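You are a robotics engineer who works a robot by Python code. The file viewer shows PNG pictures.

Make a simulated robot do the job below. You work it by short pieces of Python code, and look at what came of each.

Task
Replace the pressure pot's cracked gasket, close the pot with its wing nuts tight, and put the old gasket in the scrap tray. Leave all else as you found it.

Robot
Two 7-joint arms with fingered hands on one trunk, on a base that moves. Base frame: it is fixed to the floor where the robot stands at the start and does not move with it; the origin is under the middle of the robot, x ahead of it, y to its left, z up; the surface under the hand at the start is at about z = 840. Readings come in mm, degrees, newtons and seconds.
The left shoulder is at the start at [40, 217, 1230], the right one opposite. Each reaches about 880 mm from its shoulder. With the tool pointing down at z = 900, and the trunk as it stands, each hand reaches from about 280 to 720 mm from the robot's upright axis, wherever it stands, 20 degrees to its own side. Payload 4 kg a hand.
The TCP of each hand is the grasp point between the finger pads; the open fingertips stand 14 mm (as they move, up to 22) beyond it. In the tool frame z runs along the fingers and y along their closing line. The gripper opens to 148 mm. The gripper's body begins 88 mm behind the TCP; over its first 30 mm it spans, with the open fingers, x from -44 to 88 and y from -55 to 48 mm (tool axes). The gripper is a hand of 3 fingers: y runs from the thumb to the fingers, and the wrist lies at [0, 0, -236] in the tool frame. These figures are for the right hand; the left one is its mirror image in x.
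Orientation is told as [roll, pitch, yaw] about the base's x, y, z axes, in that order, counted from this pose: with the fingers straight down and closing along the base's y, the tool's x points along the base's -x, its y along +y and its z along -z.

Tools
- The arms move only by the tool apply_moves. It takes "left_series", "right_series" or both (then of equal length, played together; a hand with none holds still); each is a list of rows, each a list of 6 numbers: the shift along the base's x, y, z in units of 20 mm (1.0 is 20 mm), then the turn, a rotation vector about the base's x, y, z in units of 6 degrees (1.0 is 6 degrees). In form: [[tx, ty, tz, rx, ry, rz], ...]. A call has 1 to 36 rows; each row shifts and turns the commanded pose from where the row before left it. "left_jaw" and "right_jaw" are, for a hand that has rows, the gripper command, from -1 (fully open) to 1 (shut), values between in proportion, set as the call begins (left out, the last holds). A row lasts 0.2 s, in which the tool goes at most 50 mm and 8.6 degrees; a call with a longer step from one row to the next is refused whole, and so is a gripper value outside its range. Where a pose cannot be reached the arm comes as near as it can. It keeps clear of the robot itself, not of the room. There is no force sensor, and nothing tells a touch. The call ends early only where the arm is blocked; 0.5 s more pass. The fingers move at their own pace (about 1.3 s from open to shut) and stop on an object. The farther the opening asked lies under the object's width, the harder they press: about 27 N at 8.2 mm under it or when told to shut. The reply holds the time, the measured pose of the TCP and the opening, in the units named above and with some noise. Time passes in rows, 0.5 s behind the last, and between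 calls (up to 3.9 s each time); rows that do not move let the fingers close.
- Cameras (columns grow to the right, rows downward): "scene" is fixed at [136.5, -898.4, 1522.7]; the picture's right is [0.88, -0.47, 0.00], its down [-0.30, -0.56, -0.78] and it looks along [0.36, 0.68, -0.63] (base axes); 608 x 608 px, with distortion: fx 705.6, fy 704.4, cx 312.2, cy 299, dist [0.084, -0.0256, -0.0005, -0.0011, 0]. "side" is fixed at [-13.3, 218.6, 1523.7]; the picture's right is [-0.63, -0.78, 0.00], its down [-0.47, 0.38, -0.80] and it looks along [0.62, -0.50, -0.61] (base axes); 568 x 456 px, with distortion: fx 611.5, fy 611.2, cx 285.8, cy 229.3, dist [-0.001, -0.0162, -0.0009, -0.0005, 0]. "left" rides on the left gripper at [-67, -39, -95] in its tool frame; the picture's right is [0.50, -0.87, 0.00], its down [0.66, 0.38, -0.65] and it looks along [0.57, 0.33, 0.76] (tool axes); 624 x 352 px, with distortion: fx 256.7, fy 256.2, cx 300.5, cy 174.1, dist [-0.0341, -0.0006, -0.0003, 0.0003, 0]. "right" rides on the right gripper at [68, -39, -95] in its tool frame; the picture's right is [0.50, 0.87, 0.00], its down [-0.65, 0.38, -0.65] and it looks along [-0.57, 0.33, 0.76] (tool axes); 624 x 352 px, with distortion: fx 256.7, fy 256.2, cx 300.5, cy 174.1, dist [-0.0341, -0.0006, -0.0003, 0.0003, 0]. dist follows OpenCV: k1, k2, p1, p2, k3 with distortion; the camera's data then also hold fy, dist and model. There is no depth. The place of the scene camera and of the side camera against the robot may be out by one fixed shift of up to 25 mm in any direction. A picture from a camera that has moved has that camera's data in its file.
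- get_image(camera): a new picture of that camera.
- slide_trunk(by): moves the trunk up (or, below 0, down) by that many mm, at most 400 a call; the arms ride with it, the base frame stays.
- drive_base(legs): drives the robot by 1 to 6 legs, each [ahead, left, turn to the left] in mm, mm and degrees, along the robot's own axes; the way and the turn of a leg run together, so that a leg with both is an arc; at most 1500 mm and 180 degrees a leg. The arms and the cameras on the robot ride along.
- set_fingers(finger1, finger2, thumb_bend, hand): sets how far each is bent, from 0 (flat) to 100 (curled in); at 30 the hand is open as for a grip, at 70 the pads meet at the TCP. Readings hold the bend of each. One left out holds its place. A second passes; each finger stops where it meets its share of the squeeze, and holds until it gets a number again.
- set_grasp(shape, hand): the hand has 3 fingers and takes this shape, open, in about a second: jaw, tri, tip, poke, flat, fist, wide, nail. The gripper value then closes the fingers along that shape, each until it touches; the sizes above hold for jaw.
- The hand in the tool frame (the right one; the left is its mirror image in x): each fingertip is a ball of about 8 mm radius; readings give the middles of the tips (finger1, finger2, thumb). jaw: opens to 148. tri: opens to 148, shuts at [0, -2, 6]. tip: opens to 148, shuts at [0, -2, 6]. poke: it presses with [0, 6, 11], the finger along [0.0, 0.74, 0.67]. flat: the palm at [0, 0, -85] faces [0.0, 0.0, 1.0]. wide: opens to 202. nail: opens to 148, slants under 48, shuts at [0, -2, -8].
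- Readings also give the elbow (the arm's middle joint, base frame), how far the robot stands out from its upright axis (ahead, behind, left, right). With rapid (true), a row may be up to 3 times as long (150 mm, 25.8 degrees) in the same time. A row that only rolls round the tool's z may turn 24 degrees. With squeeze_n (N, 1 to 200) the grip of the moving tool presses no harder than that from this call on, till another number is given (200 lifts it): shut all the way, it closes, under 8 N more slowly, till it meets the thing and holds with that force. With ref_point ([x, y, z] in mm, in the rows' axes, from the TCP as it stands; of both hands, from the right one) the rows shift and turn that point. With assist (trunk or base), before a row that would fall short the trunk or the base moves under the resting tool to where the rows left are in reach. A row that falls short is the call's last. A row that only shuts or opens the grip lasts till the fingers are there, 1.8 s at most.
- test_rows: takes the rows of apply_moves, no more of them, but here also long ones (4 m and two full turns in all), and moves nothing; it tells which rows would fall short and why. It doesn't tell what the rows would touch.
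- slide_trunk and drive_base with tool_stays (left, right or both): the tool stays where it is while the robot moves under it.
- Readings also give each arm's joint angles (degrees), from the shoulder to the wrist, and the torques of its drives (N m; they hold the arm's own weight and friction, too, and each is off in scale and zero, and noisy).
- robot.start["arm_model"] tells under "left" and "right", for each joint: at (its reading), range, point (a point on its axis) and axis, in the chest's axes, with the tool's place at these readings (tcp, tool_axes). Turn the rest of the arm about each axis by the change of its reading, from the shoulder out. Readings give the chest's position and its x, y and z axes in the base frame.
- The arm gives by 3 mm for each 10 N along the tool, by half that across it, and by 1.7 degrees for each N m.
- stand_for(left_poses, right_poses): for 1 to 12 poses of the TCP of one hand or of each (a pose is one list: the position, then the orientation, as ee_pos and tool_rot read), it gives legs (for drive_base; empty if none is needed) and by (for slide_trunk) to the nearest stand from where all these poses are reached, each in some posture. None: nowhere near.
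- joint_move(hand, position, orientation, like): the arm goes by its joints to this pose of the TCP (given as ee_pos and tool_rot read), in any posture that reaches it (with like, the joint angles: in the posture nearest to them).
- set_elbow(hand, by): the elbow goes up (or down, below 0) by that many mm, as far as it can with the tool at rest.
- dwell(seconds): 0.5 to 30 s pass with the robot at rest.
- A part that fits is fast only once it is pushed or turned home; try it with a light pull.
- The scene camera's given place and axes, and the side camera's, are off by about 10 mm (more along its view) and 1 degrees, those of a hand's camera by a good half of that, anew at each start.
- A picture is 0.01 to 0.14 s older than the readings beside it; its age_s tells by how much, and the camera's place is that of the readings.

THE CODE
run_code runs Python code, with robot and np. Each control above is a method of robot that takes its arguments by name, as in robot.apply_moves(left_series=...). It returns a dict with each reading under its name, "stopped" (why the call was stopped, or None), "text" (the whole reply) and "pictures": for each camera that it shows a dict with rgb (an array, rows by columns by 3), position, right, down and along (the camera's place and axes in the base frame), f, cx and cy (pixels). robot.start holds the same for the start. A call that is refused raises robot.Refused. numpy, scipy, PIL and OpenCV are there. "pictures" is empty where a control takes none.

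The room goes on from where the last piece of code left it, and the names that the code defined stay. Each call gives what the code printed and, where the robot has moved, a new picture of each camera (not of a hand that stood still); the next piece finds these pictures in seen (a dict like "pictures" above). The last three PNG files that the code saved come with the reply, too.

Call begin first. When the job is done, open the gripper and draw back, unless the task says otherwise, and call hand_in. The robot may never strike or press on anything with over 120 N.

Request:
begin()

```text
The code runs in /workdir/runs/start0.
t: 0.0
left_ee_pos: [447.3, 63.2, 1143.2]
left_tool_rot: [0.0, 0.1, 0.1]
left_grip_width: 148.0
left_shape: jaw
left_bend: [30.0, 30.0, 30.0]
left_fingertips: [[-71.3, 40.6, 6.2], [71.5, 41.4, 5.7], [-0.5, -82.4, 5.6]]
left_joint angles: [109.4, 22.9, -88.5, 102.0, -109.7, 116.6, -48.8]
left_joint torques: [14.8, -0.18, 7.19, -2.22, -0.1, -0.17, -0.04]
left_elbow: [368.5, 331.8, 1346.8]
right_ee_pos: [379.7, -358.0, 1192.7]
right_tool_rot: [0.1, 0.0, -0.1]
right_grip_width: 147.8
right_shape: jaw
right_bend: [30.0, 30.0, 30.0]
right_fingertips: [[71.9, 41.0, 5.3], [-71.4, 41.2, 6.8], [-0.2, -81.0, 6.2]]
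right_joint angles: [-17.7, 126.5, 30.7, 112.2, -86.5, 101.6, 94.5]
right_joint torques: [11.49, 7.67, 4.26, -3.78, 0.03, 0.01, 0.04]
right_elbow: [136.3, -501.4, 1438.9]
trunk travel left (down, up): [-400.0, 106.0]
robot x, y, heading: [-1.8, 2.4, -0.1]
stands out: [543.0, 276.0, 387.0, 584.0]
chest position: [5.3, -1.1, 1228.7]
chest axes: [[1.0, 0.0, -0.0039], [0.0, 1.0, 0.0012], [0.0039, -0.0012, 1.0]]
at 0 s; pictures: scene, right, left, side
```

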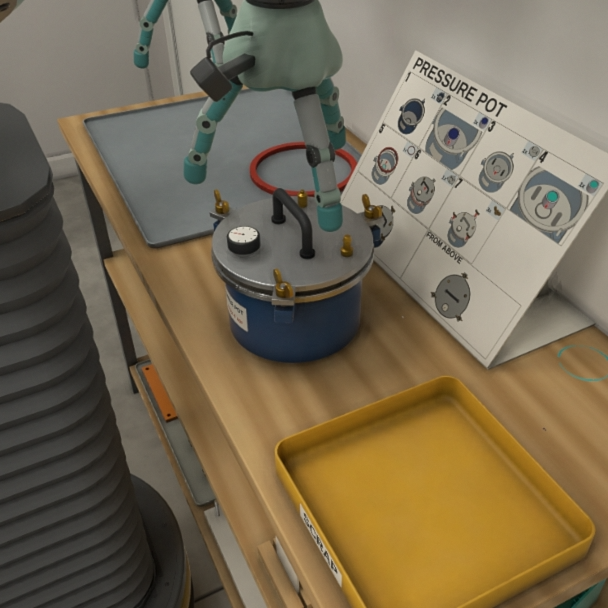

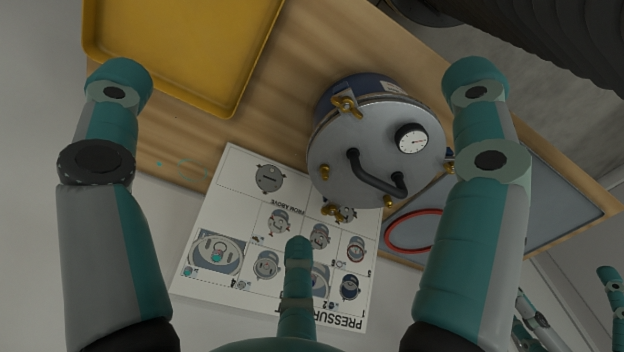

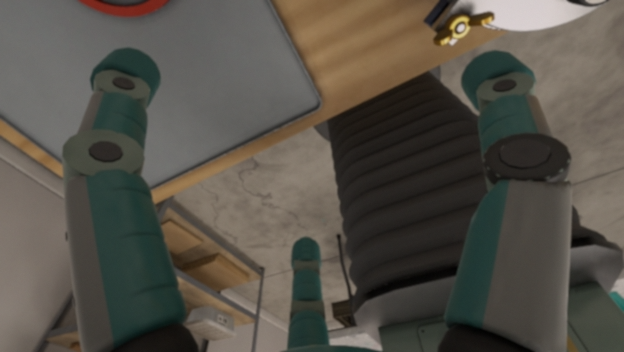

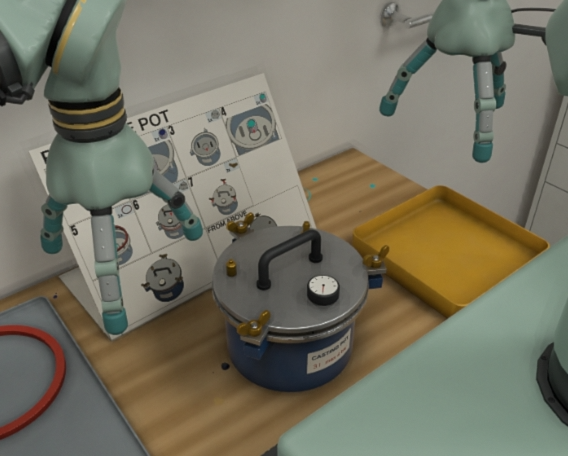

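```python
import cv2, json
from PIL import Image
print(robot.start.keys())
P=robot.start['pictures']
for k,v in P.items():
    print(k,{a:(b if a!='rgb' else b.shape) for a,b in v.items()})
def crop(p,box,s,name):
    im=Image.fromarray(p['rgb'] if isinstance(p,dict) else p).crop(box)
    im=im.resize((int(im.width*s),int(im.height*s)),Image.LANCZOS); im.save(name)
crop(P['scene'],(330,40,608,380),3.5,'a.png')
crop(P['scene'],(190,130,410,380),4.5,'b.png')
crop(P['side'],(190,190,410,400),4.5,'c.png')
print(json.dumps(robot.start['arm_model'],default=str))
```

```text
dict_keys(['stopped', 'text', 't', 'left_ee_pos', 'left_tool_rot', 'left_grip_width', 'left_shape', 'left_bend', 'left_fingertips', 'left_joint angles', 'left_joint torques', 'left_elbow', 'right_ee_pos', 'right_tool_rot', 'right_grip_width', 'right_shape', 'right_bend', 'right_fingertips', 'right_joint angles', 'right_joint torques', 'right_elbow', 'trunk travel left (down, up)', 'robot x, y, heading', 'stands out', 'chest position', 'chest axes', 'pictures', 'arm_model'])
scene {'position': array([ 136.5, -898.4, 1522.7]), 'right': array([ 0.8837, -0.4681,  0.    ]), 'down': array([-0.2958, -0.5583, -0.7751]), 'along': array([ 0.3629,  0.6849, -0.6318]), 'f': 705.6, 'cx': 312.2, 'cy': 299.0, 'fy': 704.4, 'dist': array([ 0.084 , -0.0256, -0.0005, -0.0011,  0.    ]), 'model': 'radial', 'age_s': 0.043, 'rgb': (608, 608, 3)}
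right {'position': array([ 311.4, -397.6, 1286.9]), 'right': array([-0.4993,  0.8665, -0.0012]), 'down': array([0.6548, 0.3782, 0.6544]), 'along': array([ 0.5674,  0.3259, -0.7562]), 'f': 256.7, 'cx': 300.5, 'cy': 174.1, 'fy': 256.2, 'dist': array([-0.0341, -0.0006, -0.0003,  0.0003,  0.    ]), 'model': 'radial', 'age_s': 0.028, 'rgb': (352, 624, 3)}
left {'position': array([ 515.5,   22. , 1237.6]), 'right': array([-4.991e-01, -8.666e-01,  5.000e-04]), 'down': array([-0.6545,  0.3773,  0.6552]), 'along': array([-0.5679,  0.3267, -0.7555]), 'f': 256.7, 'cx': 300.5, 'cy': 174.1, 'fy': 256.2, 'dist': array([-0.0341, -0.0006, -0.0003,  0.0003,  0.    ]), 'model': 'radial', 'age_s': 0.02, 'rgb': (352, 624, 3)}
side {'position': array([ -13.3,  218.6, 1523.7]), 'right': array([-0.6311, -0.7757,  0.    ]), 'down': array([-0.4699,  0.3823, -0.7957]), 'along': array([ 0.6172, -0.5021, -0.6057]), 'f': 611.5, 'cx': 285.8, 'cy': 229.3, 'fy': 611.2, 'dist': array([-0.001 , -0.0162, -0.0009, -0.0005,  0.    ]), 'model': 'radial', 'age_s': 0.043, 'rgb': (456, 568, 3)}
{"left": {"at": [109.41, 22.89, -88.48, 101.96, -109.73, 116.63, -48.79], "range": [[-66.0, 170.0], [-23.0, 147.0], [-147.0, 147.0], [2.0, 144.0], [-164.0, 164.0], [-164.0, 164.0], [-172.0, 172.0]], "point": [[35.2, 147.9, 0.8], [35.2, 218.1, 0.7], [130.3, 260.7, 34.6], [362.8, 332.6, 118.3], [405.7, 251.1, 136.3], [437.7, 65.7, 153.2], [438.1, 65.6, 98.2]], "axis": [[0.0, -1.0, 0.0012], [-0.336, 0.0012, 0.9419], [-0.8677, -0.3894, -0.309], [0.3456, -0.0256, -0.938], [-0.1698, 0.9814, -0.0894], [0.5663, 0.6534, 0.5024], [-0.0067, 0.0023, 1.0]], "slides": [false, false, false, false, false, false, false], "tcp": [439.3, 65.1, -82.5], "tool_axes": [[-1.0, -0.0013, -0.0067], [-0.0013, 1.0, -0.0023], [0.0067, -0.0023, -1.0]]},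 "right": {"at": [-17.73, 126.55, 30.66, 112.16, -86.5, 101.62, 94.52], "range": [[-66.0, 170.0], [-23.0, 147.0], [-147.0, 147.0], [2.0, 144.0], [-164.0, 164.0], [-164.0, 164.0], [-172.0, 172.0]], "point": [[35.2, -144.9, 1.1], [35.2, -215.1, 1.2], [54.8, -303.0, 63.6], [129.0, -499.1, 212.9], [216.3, -466.1, 222.0], [368.7, -355.7, 204.5], [369.1, -355.8, 149.5]], "axis": [[0.0, -1.0, 0.0012], [-0.9537, 0.0004, 0.3009], [0.1792, -0.8027, 0.5689], [-0.2784, 0.5132, 0.8118], [0.8063, 0.5841, -0.0928], [-0.0625, 0.8628, -0.5017], [0.0087, -0.0012, -1.0]], "slides": [false, false, false, false, false, false, false], "tcp": [370.7, -356.0, -31.2], "tool_axes": [[-1.0, 0.0017, -0.0087], [0.0017, 1.0, -0.0011], [0.0087, -0.0012, -1.0]]}}
at 0 s; pictures: a.png, b.png, c.png
```

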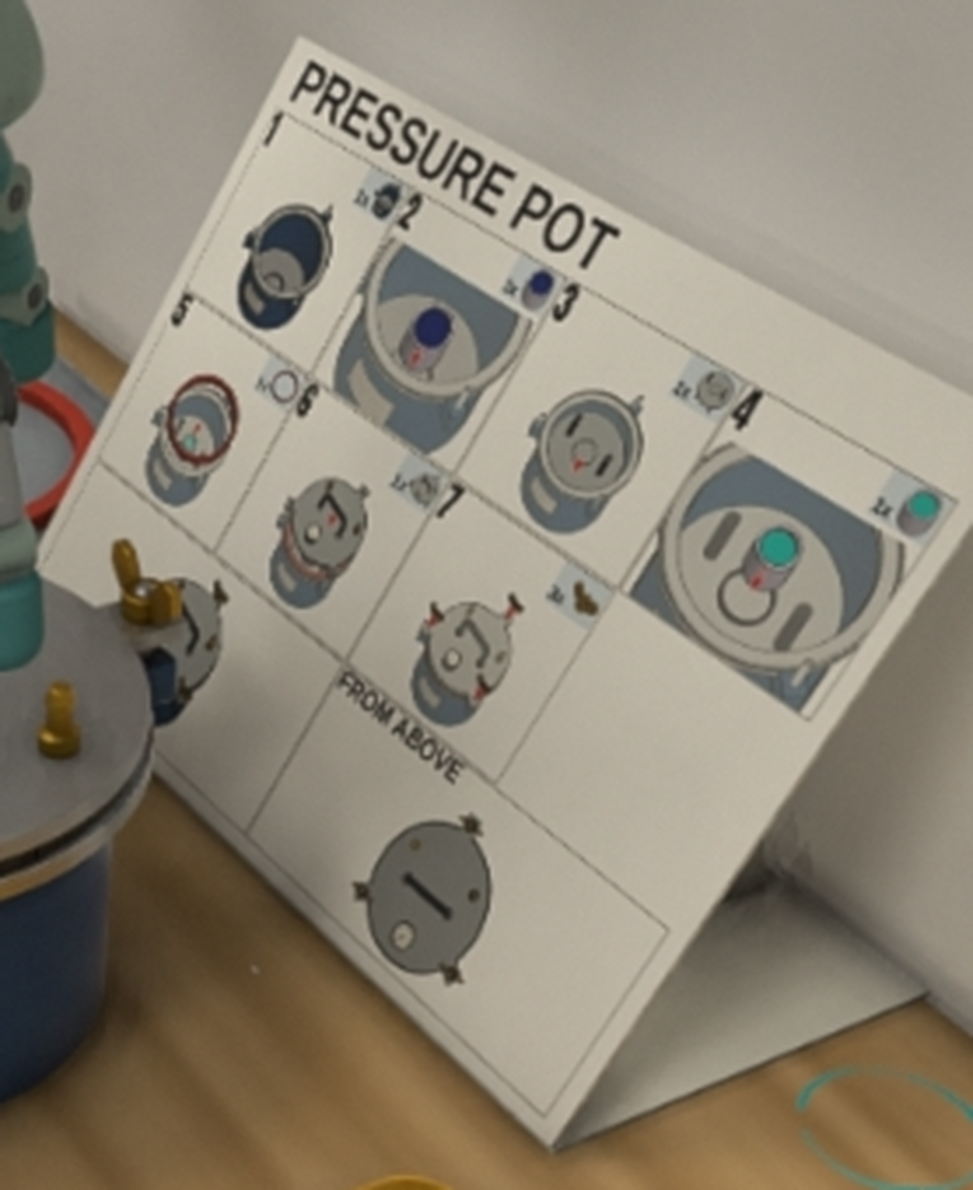

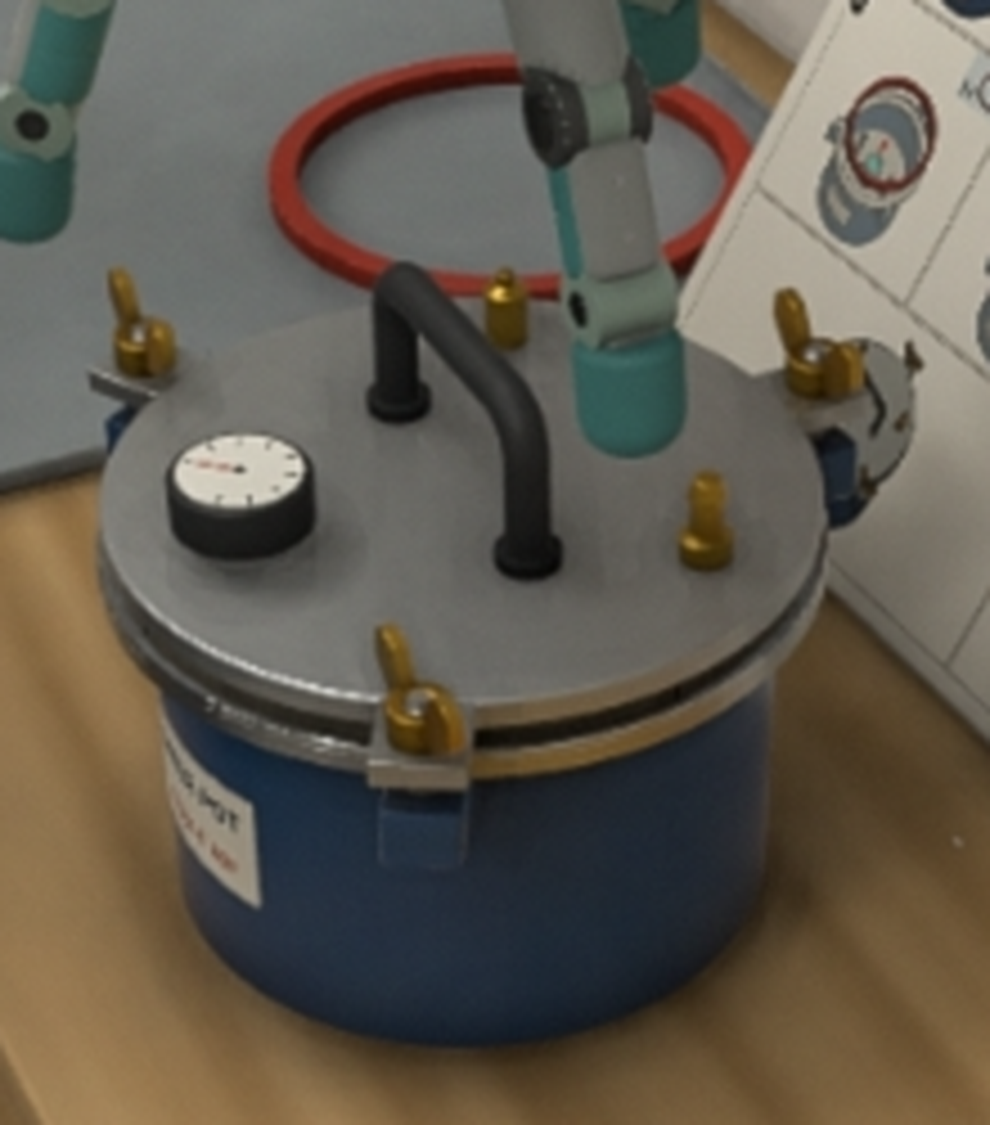

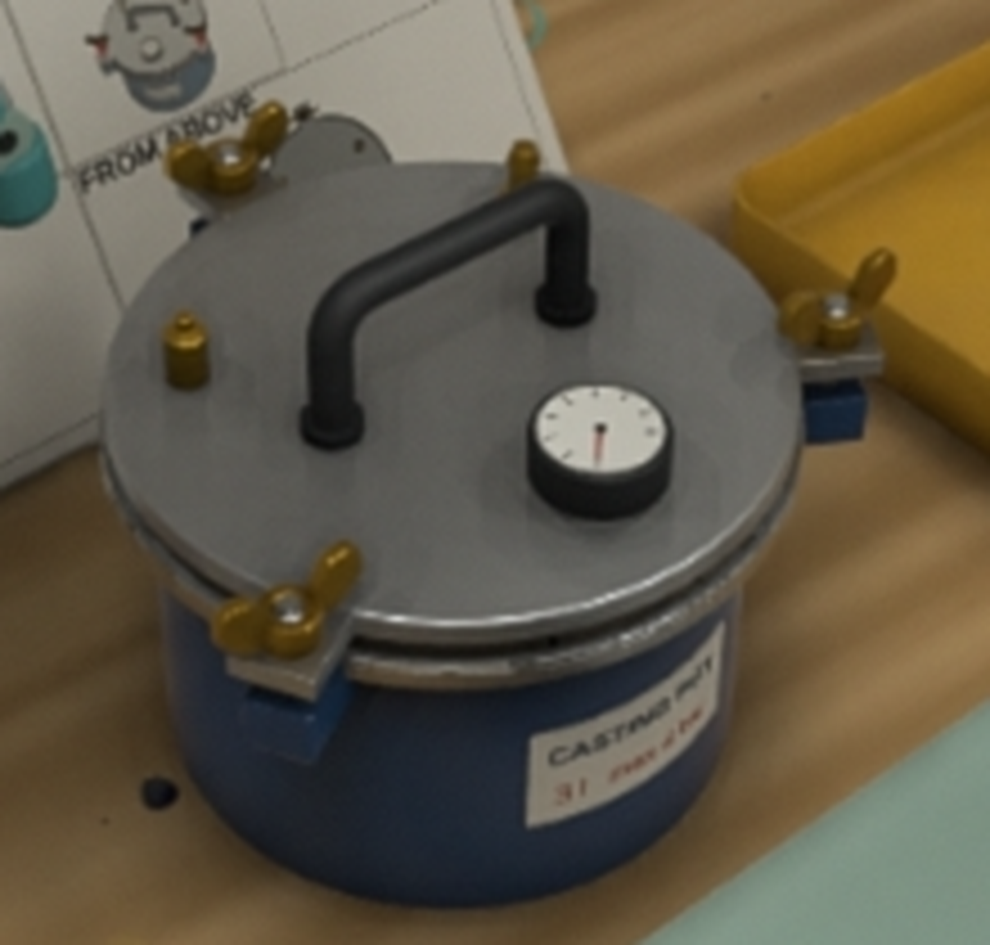

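```python
from scipy.spatial.transform import Rotation as Rot
from scipy.optimize import least_squares
np.set_printoptions(precision=1,suppress=True,linewidth=160)
R0=np.diag([-1.,1,-1])
def rpy2R(rpy): return Rot.from_euler('xyz',rpy,degrees=True).as_matrix()@R0
def R2rpy(R): return Rot.from_matrix(R@R0.T).as_euler('xyz',degrees=True)
def Kd(p): return np.array([[p['f'],0,p['cx']],[0,p['fy'],p['cy']],[0,0,1.]]),np.array(p['dist'],float)
def camR(p): return np.array([p['right'],p['down'],p['along']],float)
def ray(p,uv):
    K,d=Kd(p); x=cv2.undistortPoints(np.array(uv,float).reshape(1,1,2),K,d).ravel()
    v=camR(p).T@np.array([x[0],x[1],1.]); return np.array(p['position'],float),v/np.linalg.norm(v)
def proj(p,X):
    X=np.atleast_2d(np.array(X,float)); K,d=Kd(p)
    Xc=(X-p['position'])@camR(p).T
    uv,_=cv2.projectPoints(Xc,np.zeros(3),np.zeros(3),K,d); return uv.reshape(-1,2)
def onz(p,uv,z):
    o,v=ray(p,uv); return o+v*(z-o[2])/v[2]
def tri(obs):
    A=np.zeros((3,3));b=np.zeros(3);rs=[]
    for p,uv in obs:
        o,v=ray(p,uv);M=np.eye(3)-np.outer(v,v);A+=M;b+=M@o;rs.append((o,M))
    X=np.linalg.solve(A,b); return X,np.array([np.linalg.norm(M@(X-o)) for o,M in rs])
def sb(u,v): return (190+u/4.5-.5,130+v/4.5-.5)
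def sc(u,v): return (190+u/4.5-.5,190+v/4.5-.5)
crop(P['right'],(290,60,470,240),5.5,'a.png')
for n,a,b,c in [('nutR',sb(417,705),sc(836,307),(346,103)),('nutL',sb(140,333),sc(289,603),None),('nutF',sb(817,355),sc(228,155),(336,213)),('gauge',sb(239,469),sc(600,429),(413,141)),('valve',sb(505,274),sc(184,317),None)]:
    print(n,tri([(P['scene'],a),(P['side'],b)]))
    if c: print('   ',tri([(P['scene'],a),(P['side'],b),(P['right'],c)]))
for k in ['scene','side']:
    for h in ['left','right']:
        R=rpy2R(robot.start[h+'_tool_rot']);tips=np.array(robot.start[h+'_fingertips'])@R.T+robot.start[h+'_ee_pos']
        print(k,h,proj(P[k],tips).tolist())
```

```text
nutR (array([ 415.4, -283.5,  987. ]), array([7., 7.]))
    (array([ 411.6, -280.9,  988. ]), array([10.2,  4.6,  6.4]))
nutL (array([419.2, -77.6, 990.8]), array([7.6, 7.6]))
nutF (array([ 600.5, -187. ,  987.3]), array([10., 10.]))
    (array([ 592.1, -179.6,  989.9]), array([17.2,  7.5, 14.1]))
gauge (array([ 408.9, -179.3, 1002.8]), array([8.1, 8.1]))
    (array([ 405. , -177.7, 1004.1]), array([11. ,  5.8,  5.8]))
valve (array([ 526.4, -118.5, 1001.7]), array([9.5, 9.5]))
scene left [[224.208244142772, 49.91150232264016], [130.42927598880468, 65.5094431283517], [210.8040980163504, 87.92266457563423]]
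scene right [[184.67353861962948, 177.24664445927095], [317.9094035575287, 146.13266192755992], [312.09591119645086, 221.36789938121836]]
side left [[42.55353569338209, 243.0620625145712], [105.1216527582076, 322.13872502204356], [183.57244135702496, 228.87836619775632]]
side right [[479.5685909968042, 148.99844457926037], [384.14938901548817, 105.22306969327789], [491.83651272072655, 97.40447112079013]]
at 0 s; pictures: a.png
```

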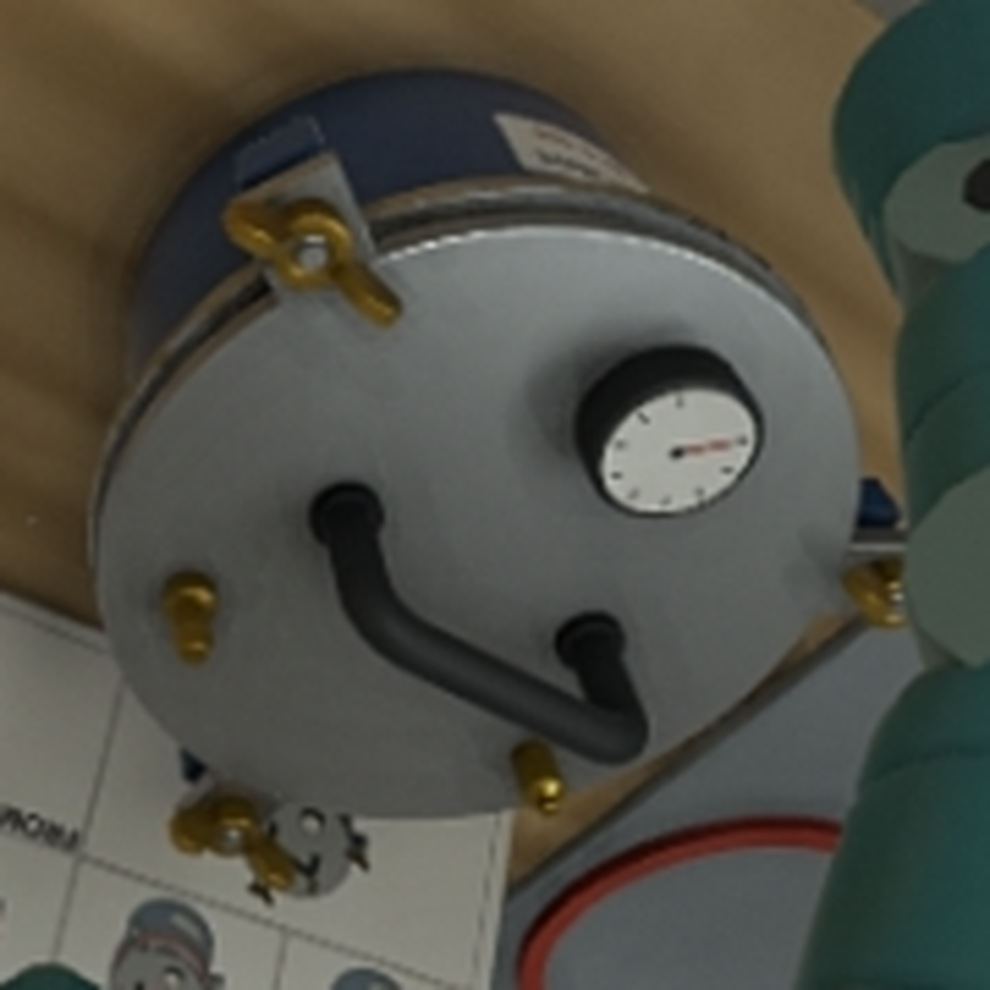

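```python
S=dict(robot.start)
CMD={h:(np.array(S[h+'_ee_pos'],float),rpy2R(S[h+'_tool_rot'])) for h in ['left','right']}
LOG=[]
def upd(r):
    global S
    for k,v in r.items():
        if k!='pictures': S[k]=v
    if r.get('stopped'): print('STOPPED:',r['stopped']); print(r['text'][:600])
    return r
def pose(h): return np.array(S[h+'_ee_pos'],float),rpy2R(S[h+'_tool_rot'])
def st(h):
    print(h,'t',S['t'],'pos',S[h+'_ee_pos'],'rot',S[h+'_tool_rot'],'w',S[h+'_grip_width'],'q',S[h+'_joint angles'],'tq',S[h+'_joint torques'])
def rows_to(p0,Ra,p1,Rb,v=25,w=6,nmin=1):
    d=np.array(p1,float)-p0; rv=Rot.from_matrix(Rb@Ra.T).as_rotvec(degrees=True)
    n=max(nmin,int(np.ceil(np.linalg.norm(d)/v)),int(np.ceil(np.linalg.norm(rv)/w)))
    return [list(d/n/20)+list(rv/n/6)]*n
def play(h,rows,jaw=None,**kw):
    r=None
    for i in range(0,len(rows),36):
        ch=[[float(x) for x in row] for row in rows[i:i+36]]
        a={h+'_series':ch}
        if jaw is not None: a[h+'_jaw']=float(jaw)
        r=upd(robot.apply_moves(**a,**kw))
        p,R=CMD[h]
        for row in ch:
            p=p+np.array(row[:3])*20; R=Rot.from_rotvec(np.array(row[3:])*6,degrees=True).as_matrix()@R
        CMD[h]=(p,R)
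        if r.get('stopped'):
            CMD[h]=pose(h); break
    return r
def go(h,p=None,rpy=None,v=25,w=6,jaw=None,R=None,meas=False,nmin=1,**kw):
    if meas: CMD[h]=pose(h)
    p0,Ra=CMD[h]
    if p is None: p=p0
    Rb=R if R is not None else (Ra if rpy is None else rpy2R(rpy))
    return play(h,rows_to(p0,Ra,p,Rb,v,w,nmin),jaw,**kw)
VIEWS={}
def snap(cam,name=None):
    r=robot.get_image(camera=cam); upd(r)
    p=dict(r['pictures'][cam]); p['cam']=cam
    if cam in('left','right'): p['tool']=pose(cam); p['tips']=np.array(S[cam+'_fingertips'])
    if name: VIEWS[name]=p
    return p
r=go('left',[420,230,1180]); st('left')
r=go('right',[440,-230,1120],[0,0,0]); st('right'); print(r['text'])
p=snap('right','r1'); print({a:b for a,b in p.items() if a!='rgb'})
```

```text
left t 2.6 pos [420.3, 230.4, 1181.0] rot [0.0, 0.1, 0.1] w 148.0 q [119.6, 47.4, -94.0, 110.8, -107.8, 123.4, -68.0] tq [12.7, -2.73, 6.49, -2.09, -0.06, 0.01, -0.06]
right t 5.4 pos [437.3, -231.1, 1121.5] rot [0.1, 0.0, -0.1] w 147.8 q [-42.1, 140.4, 46.9, 112.5, -83.6, 84.2, 119.6] tq [17.7, 3.14, 4.11, -3.87, 0.15, 0.13, 0.0]
t: 5.4
left_ee_pos: [420.0, 231.5, 1180.8]
left_tool_rot: [0.0, 0.1, 0.1]
left_grip_width: 148.0
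left_shape: jaw
left_bend: [30.0, 30.0, 30.0]
left_fingertips: [[-71.3, 40.6, 6.2], [71.5, 41.4, 5.7], [-0.5, -82.4, 5.6]]
left_joint angles: [119.7, 47.5, -94.0, 111.0, -107.7, 123.4, -67.9]
left_joint torques: [11.9, -3.31, 6.61, -2.36, -0.09, -0.16, -0.11]
left_elbow: [271.2, 464.4, 1360.8]
right_ee_pos: [437.3, -231.1, 1121.5]
right_tool_rot: [0.1, 0.0, -0.1]
right_grip_width: 147.8
right_shape: jaw
right_bend: [30.0, 30.0, 30.0]
right_fingertips: [[71.9, 41.0, 5.3], [-71.4, 41.2, 6.8], [-0.2, -81.0, 6.2]]
right_joint angles: [-42.1, 140.4, 46.9, 112.5, -83.6, 84.2, 119.6]
right_joint torques: [17.7, 3.14, 4.11, -3.87, 0.15, 0.13, 0.0]
right_elbow: [253.6, -434.9, 1435.0]
right joints allow a turn about the tool's z of: [50.0, -290.0]
trunk travel left (down, up): [-400.0, 106.0]
robot x, y, heading: [-1.8, 2.4, -0.1]
stands out: [521.0, 276.0, 532.0, 511.0]
chest position: [4.4, 0.3, 1228.2]
chest axes: [[1.0, 0.0, -0.004], [0.0, 1.0, 0.0], [0.004, 0.0, 1.0]]
{'position': array([ 369.9, -270.2, 1216. ]), 'right': array([-0.5,  0.9,  0. ]), 'down': array([0.7, 0.4, 0.7]), 'along': array([ 0.6,  0.3, -0.8]), 'f': 256.7, 'cx': 300.5, 'cy': 174.1, 'fy': 256.2, 'dist': array([-0., -0., -0.,  0.,  0.]), 'model': 'radial', 'age_s': 0.036, 'cam': 'right', 'tool': (array([ 437.3, -231.1, 1121.5]), array([[-1.,  0.,  0.],
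       [ 0.,  1.,  0.],
       [-0.,  0., -1.]])), 'tips': array([[ 71.9,  41. ,   5.3],
       [-71.4,  41.2,   6.8],
       [ -0.2, -81. ,   6.2]])}
at 5 s; pictures: scene, right, left, side
```

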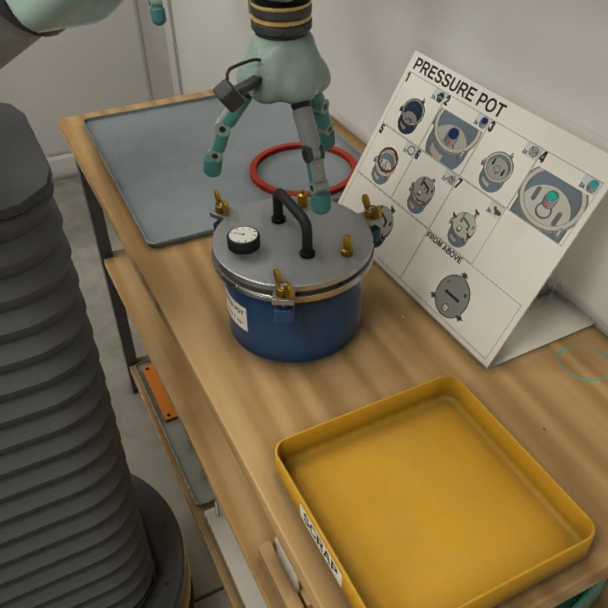

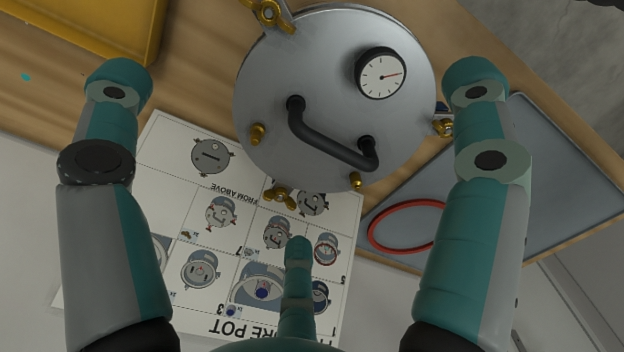

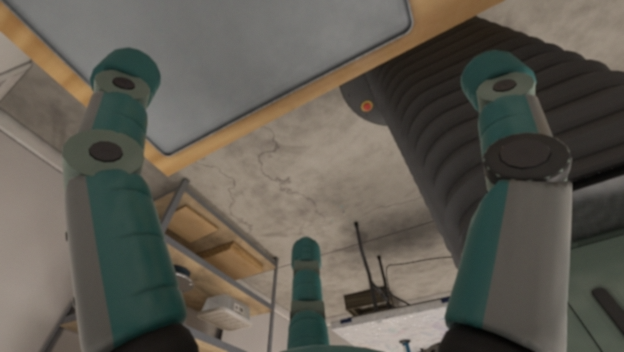

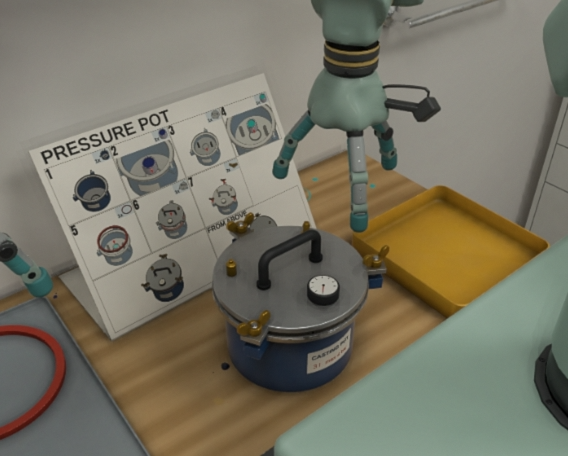

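```python
print('card TL',tri([(P['scene'],(416,51)),(P['side'],(30,150))]))
print('card BL',onz(P['side'],(110,337),840),'BR',onz(P['scene'],(488,367),840))
print('handle',tri([(P['scene'],sb(400,275)),(P['side'],sc(330,295))]))
C0=np.array([475,-180.])
def viewpose(yaw,d=130,z=1130,c=C0):
    a=np.radians(30+yaw); return [c[0]-d*np.cos(a),c[1]-d*np.sin(a),z]
def grid(ps,name,s=1.5,cols=2):
    ims=[cv2.resize(p['rgb'] if isinstance(p,dict) else p,None,fx=s,fy=s,interpolation=cv2.INTER_CUBIC) for p in ps]
    while len(ims)%cols: ims.append(np.zeros_like(ims[0]))
    Image.fromarray(np.vstack([np.hstack(ims[i:i+cols]) for i in range(0,len(ims),cols)])).save(name)
ks=[]
for yaw in [-30,30,90,150]:
    r=go('right',viewpose(yaw,d=110),[0,0,yaw],w=8); upd(robot.dwell(seconds=0.5)); st('right')
    snap('right','c%d'%yaw); ks.append('c%d'%yaw)
    snap('scene','s%d'%yaw); VIEWS['s%d'%yaw]['tool']=pose('right')
    snap('side','d%d'%yaw); VIEWS['d%d'%yaw]['tool']=pose('right')
grid([VIEWS[k] for k in ks],'a.png')
```

```text
card TL (array([ 806.3,   22.9, 1100.4]), array([12.3, 12.3]))
card BL [642.7  24.7 840. ] BR [ 671.6 -400.4  840. ]
handle (array([ 481. , -139.9, 1026.4]), array([8., 8.]))
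right t 7.2 pos [363.1, -179.1, 1130.5] rot [-0.2, -0.3, -29.9] w 147.8 q [-37.7, 143.4, 51.8, 127.2, -80.0, 79.4, 167.0] tq [14.72, 2.41, 3.76, -3.79, 0.06, 0.07, 0.05]
right t 9.8 pos [421.7, -275.3, 1130.4] rot [0.0, -0.1, 29.9] w 147.8 q [-37.6, 133.6, 44.0, 114.8, -86.4, 88.4, 84.2] tq [15.43, 4.82, 4.49, -3.27, -0.01, 0.04, 0.09]
right t 12.6 pos [530.3, -275.0, 1132.3] rot [0.1, -0.1, 89.9] w 147.8 q [-49.5, 143.7, 47.0, 88.1, -84.4, 92.0, 8.4] tq [20.99, 2.65, 4.42, -3.74, -0.01, -0.07, 0.07]
right t 14.6 pos [561.6, -222.0, 1132.3] rot [-0.2, -0.2, 123.7] w 147.8 q [-65.1, 146.4, 73.3, 80.2, -105.3, 110.6, -25.8] tq [24.05, 1.67, 4.8, -2.29, 0.05, -0.02, 0.0]
at 15 s; pictures: scene, right, side, a.png
```

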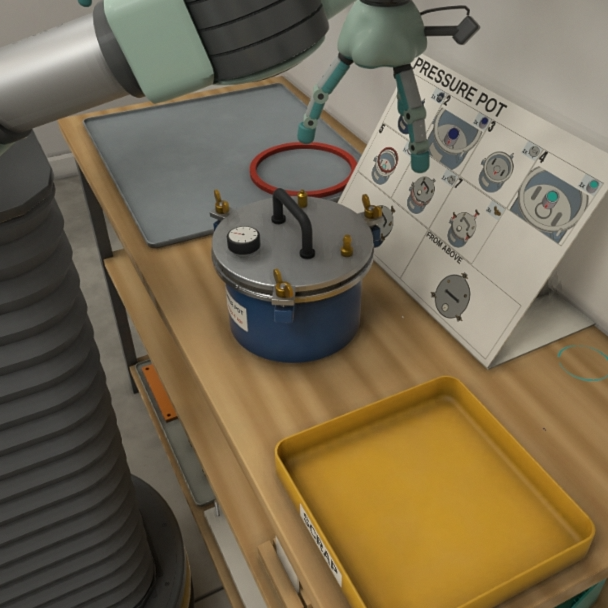

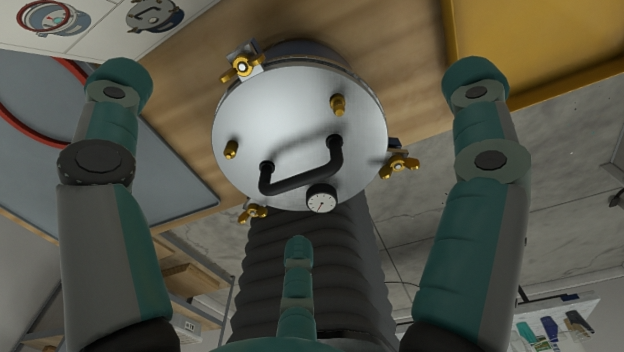

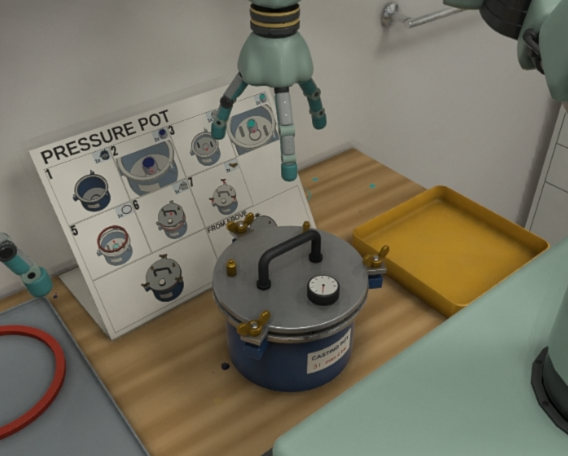

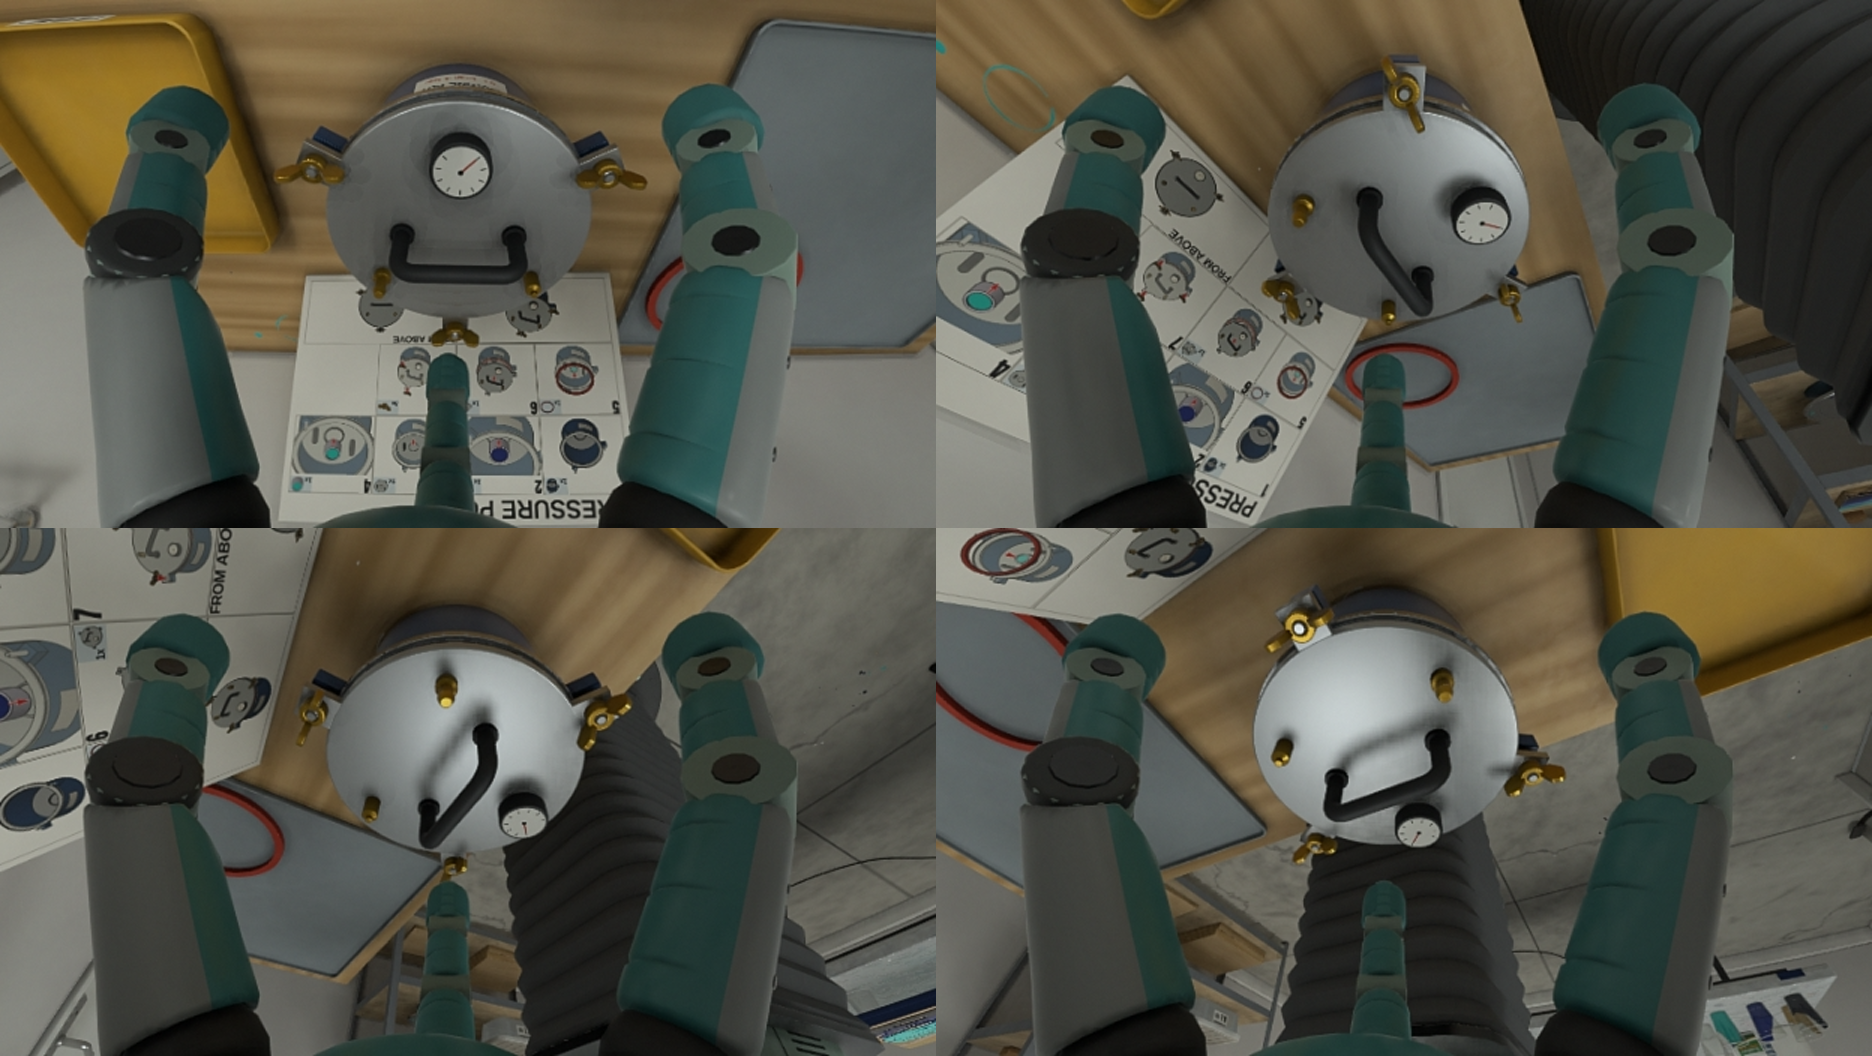

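```python
def g(u,v,i): return ((u-936*(i%2)+.5)/1.5-.5,(v-528*(i//2)+.5)/1.5-.5)
OBS={'c-30':dict(R=g(311,174,0),L=g(607,179,0),F=g(454,339,0),G=g(460,172.5,0)),
'c30':dict(R=g(1404.5,94,1),L=g(1511,299,1),F=g(1282,298,1),G=g(1481,222,1)),
'c90':dict(R=g(603,719,2),L=g(455,866,2),F=g(312,716,2),G=g(524,823,2)),
'c150':dict(R=g(1534,775,3),L=g(1314,847,3),F=g(1299,629,3),G=g(1419,831,3)),
'r1':dict(R=(269,12),L=(447,128),F=(281,198),G=(382,77))}
def patch(p,uv,hw=16,s=8,marks=None,cross=True):
    im=p['rgb'] if isinstance(p,dict) else p
    n=int(2*hw*s)
    M=np.array([[1/s,0,uv[0]-hw],[0,1/s,uv[1]-hw]],float)
    o=cv2.warpAffine(im,M,(n,n),flags=cv2.INTER_CUBIC|cv2.WARP_INVERSE_MAP)
    c=n//2
    if cross:
        for a,b in [((c-30,c),(c-8,c)),((c+8,c),(c+30,c)),((c,c-30),(c,c-8)),((c,c+8),(c,c+30))]: cv2.line(o,a,b,(255,0,0),1)
    if marks is not None:
        for m in np.atleast_2d(marks):
            cv2.circle(o,(int(round((m[0]-uv[0]+hw)*s)),int(round((m[1]-uv[1]+hw)*s))),2,(0,255,0),-1)
    return o
def sheet(ims,name,cols):
    ims=list(ims)
    while len(ims)%cols: ims.append(np.zeros_like(ims[0]))
    Image.fromarray(np.vstack([np.hstack(ims[i:i+cols]) for i in range(0,len(ims),cols)])).save(name)
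sheet([patch(VIEWS[k],OBS[k][n],12,10) for n in 'RLFG' for k in OBS],'a.png',5)
for n in 'RLFG': print(n,tri([(VIEWS[k],OBS[k][n]) for k in OBS]))
```

```text
R (array([ 409.8, -274.1,  991.3]), array([2.3, 2. , 1.7, 2.4, 0.5]))
L (array([412. , -71.9, 988.7]), array([3.3, 3.2, 3.8, 1.1, 0.9]))
F (array([ 585.5, -174.6,  992.1]), array([2.6, 1.6, 1.2, 0.3, 0.8]))
G (array([ 402.9, -172.6, 1003.1]), array([1.1, 1.3, 1. , 1.6, 0.4]))
at 15 s; pictures: a.png
```

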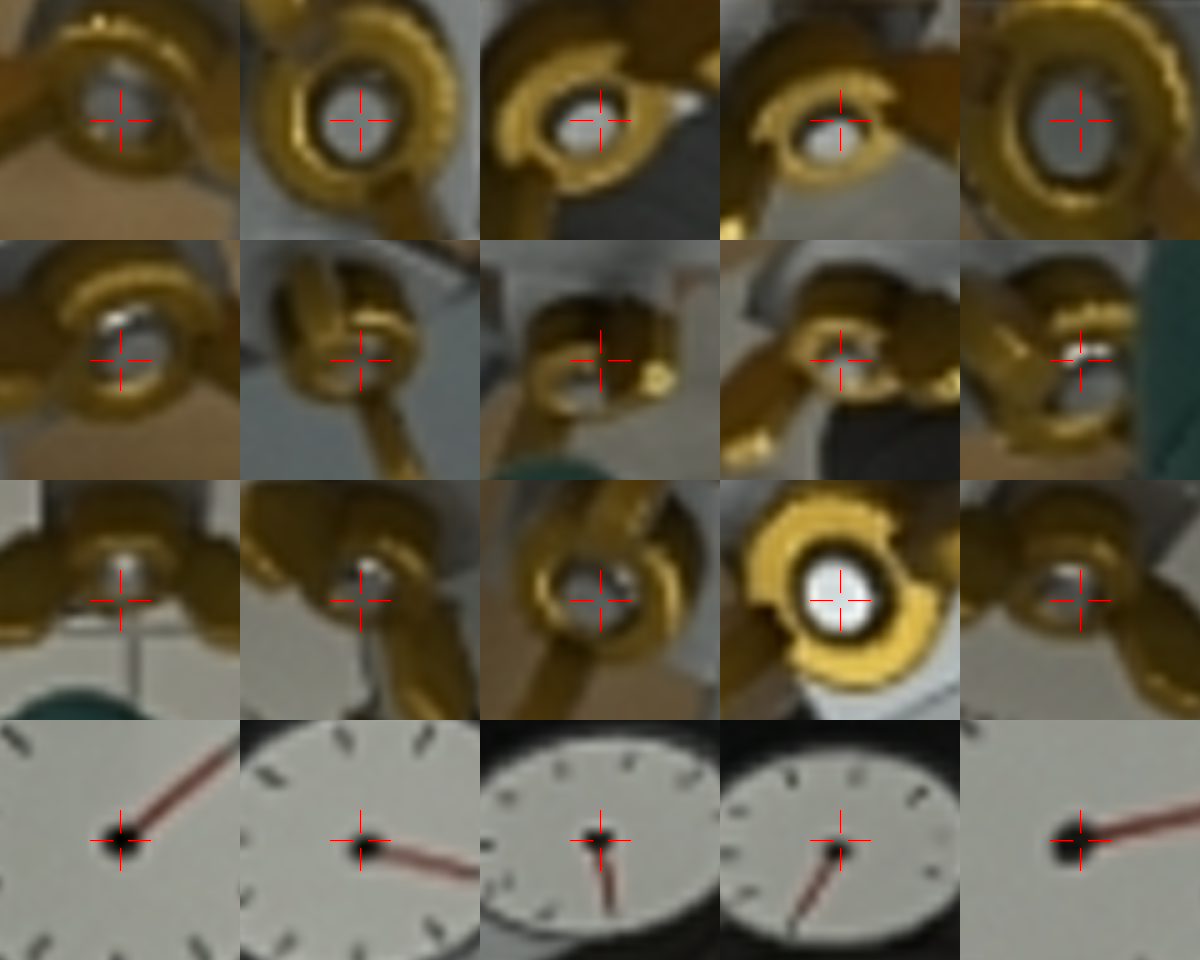

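```python
corr={'R':[(-.2,-1.2),(-.3,.4),(-1.2,.7),(-.8,2),(-.6,.6)],'L':[(.8,-.7),(-.8,.2),(-1.5,2.5),(.3,.7),(1.2,2.6)],'F':[(.2,-1.5),(-.2,-1.3),(-.8,-.3),(-.2,-.4),(-1.6,-.4)],'G':[(.1,.2),(.5,.7),(-.1,.1),(-.3,1),(-.9,.4)]}
for n in corr:
    for k,c in zip(OBS,corr[n]): OBS[k][n]=tuple(np.array(OBS[k][n])+c)
np.set_printoptions(precision=2)
for k in OBS:
    p=VIEWS[k]; t,R=p['tool']; print(k,R.T@(p['position']-t), Rot.from_matrix(camR(p)@R).as_rotvec(degrees=True))
def adj(p,d):
    q=dict(p); Rc=camR(p)
    q['position']=p['position']+Rc.T@d[:3]
    Rn=Rot.from_rotvec(d[3:6],degrees=True).as_matrix()@Rc
    q['right'],q['down'],q['along']=Rn; return q
def BA(OBS,pri=(4,0.5),vp=(0.5,0.08),extra=None):
    names=sorted({n for k in OBS for n in OBS[k]}); ks=list(OBS)
    X0=np.array([tri([(VIEWS[k],OBS[k][n]) for k in ks if n in OBS[k]])[0] for n in names])
    def f(x,show=False):
        d=x[:6]; X=x[6:6+3*len(names)].reshape(-1,3); V=x[6+3*len(names):].reshape(-1,6)
        res=[d[:3]/pri[0],d[3:]/pri[1],(V[:,:3]/vp[0]).ravel(),(V[:,3:]/vp[1]).ravel()]
        for i,k in enumerate(ks):
            q=adj(VIEWS[k],d+V[i]); ns=list(OBS[k])
            e=proj(q,X[[names.index(n) for n in ns]])-np.array([OBS[k][n] for n in ns])
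            if show: print(k,e.ravel(),V[i])
            res.append(e.ravel()/0.4)
        if extra: res.append(extra(d,dict(zip(names,X))))
        return np.concatenate(res)
    s=least_squares(f,np.r_[np.zeros(6),X0.ravel(),np.zeros(6*len(ks))]); f(s.x,True)
    sd=np.sqrt(np.diag(np.linalg.inv(s.jac.T@s.jac)))
    print('d',s.x[:6],'sd',sd[:6])
    X=dict(zip(names,s.x[6:6+3*len(names)].reshape(-1,3)))
    for i,n in enumerate(names): print(n,X[n],sd[6+3*i:9+3*i])
    return s.x[:6],X
DR,X=BA(OBS)
print([np.linalg.norm(X[a]-X[b]) for a,b in ['RL','LF','FR']],(X['R']+X['L']+X['F'])/3)
```

```text
c-30 [ 67.26 -37.57 -95.52] [ 37.08  21.17 -57.25]
c30 [ 68.35 -36.5  -95.52] [ 37.04  21.34 -57.23]
c90 [ 66.67 -39.15 -93.88] [ 37.01  21.4  -57.37]
c150 [ 66.49 -38.7  -93.6 ] [ 36.91  21.31 -57.26]
r1 [ 67.33 -39.05 -94.57] [ 36.94  21.4  -57.4 ]
c-30 [-0.1   0.04  0.23 -0.05 -0.2  -0.36 -0.12  0.07] [-0.19 -0.28 -0.09 -0.06  0.03 -0.  ]
c30 [-0.08 -0.31 -0.    0.12 -0.05  0.33 -0.31  0.13] [-0.65  0.16 -0.17  0.04  0.08  0.02]
c90 [-0.15 -0.07  0.14  0.28  0.13  0.17 -0.04 -0.43] [ 0.06 -0.09  0.18 -0.   -0.01  0.04]
c150 [-0.15  0.3   0.16 -0.2   0.13 -0.29 -0.03  0.28] [ 0.18  0.01 -0.04  0.01 -0.02 -0.05]
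r1 [ 0.08  0.11 -0.27 -0.03  0.2   0.19  0.34 -0.13] [ 0.66  0.17  0.1   0.03 -0.06 -0.  ]
d [ 3.5  -1.89 -1.61  0.51  0.75 -0.07] sd [1.4  3.04 3.33 0.18 0.29 0.33]
F [ 586.68 -175.96  992.51] [1.27 0.89 4.87]
G [ 402.85 -172.01 1004.62] [1.   0.71 4.74]
L [413.13 -70.76 991.72] [1.21 1.47 4.86]
R [ 408.88 -273.21  992.26] [1.13 1.18 4.81]
[np.float64(202.4891980167284), np.float64(202.93799394083536), np.float64(202.6550310835145)] [ 469.56 -173.31  992.16]
at 15 s; pictures: none, as the robot has not moved
```

```python
STD=set(robot.start.keys())
def extra_text(r):
    out=[l for l in r['text'].split('\n') if l.split(':')[0] not in STD and 'joints allow a turn' not in l and l.strip()]
    return out
def upd(r):
    for k,v in r.items():
        if k!='pictures': S[k]=v
    ex=extra_text(r)
    if r.get('stopped') or ex: print('NOTE:',r.get('stopped'),ex)
    return r
def play(h,rows,jaw=None,tol=8,**kw):
    r=None
    for i in range(0,len(rows),36):
        ch=[[float(x) for x in row] for row in rows[i:i+36]]
        a={h+'_series':ch}
        if jaw is not None: a[h+'_jaw']=float(jaw)
        r=upd(robot.apply_moves(**a,**kw))
        p,R=CMD[h]
        for row in ch:
            p=p+np.array(row[:3])*20; R=Rot.from_rotvec(np.array(row[3:])*6,degrees=True).as_matrix()@R
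        CMD[h]=(p,R)
        pm,Rm=pose(h); ea=np.degrees(Rot.from_matrix(Rm@R.T).magnitude())
        if r.get('stopped') or np.linalg.norm(pm-p)>tol or ea>5:
            print('OFF target',h,pm-p,ea); CMD[h]=pose(h); st(h); raise RuntimeError('move fell short')
    return r
def Rz(a): return Rot.from_euler('z',a,degrees=True).as_matrix()
def Ry(a): return Rot.from_euler('y',a,degrees=True).as_matrix()
def Rx(a): return Rot.from_euler('x',a,degrees=True).as_matrix()
CMD['right']=pose('right')
r=go('right',[470,-200,1130],R=Ry(-38)@rpy2R([0,0,150]),w=8); upd(robot.dwell(seconds=0.5)); st('right'); snap('right','t1')
r=go('right',[470,-300,1110],R=Rx(-0)@Ry(0)@rpy2R([0,0,60]),w=8); 
r=go('right',[470,-360,1060],R=Rx(30)@rpy2R([0,0,60]),w=8); upd(robot.dwell(seconds=0.5)); st('right'); snap('right','t2')
grid([VIEWS['t1'],VIEWS['t2']],'a.png')
```

```text
right t 16.8 pos [467.5, -199.5, 1129.2] rot [-21.3, 32.4, 143.9] w 147.8 q [-52.5, 133.1, 64.6, 139.5, -136.5, 88.1, 9.8] tq [15.77, 2.84, 4.28, -2.87, -0.63, -0.21, 0.04]
NOTE: None ['taken']
right t 22.6 pos [468.7, -358.4, 1059.1] rot [16.2, -25.5, 56.4] w 147.8 q [-55.4, 115.3, 46.9, 90.6, -70.4, 84.4, 16.6] tq [15.98, 5.88, 5.31, -1.93, 0.58, 0.08, 0.04]
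NOTE: None ['taken']
at 23 s; pictures: scene, right, side, a.png
```

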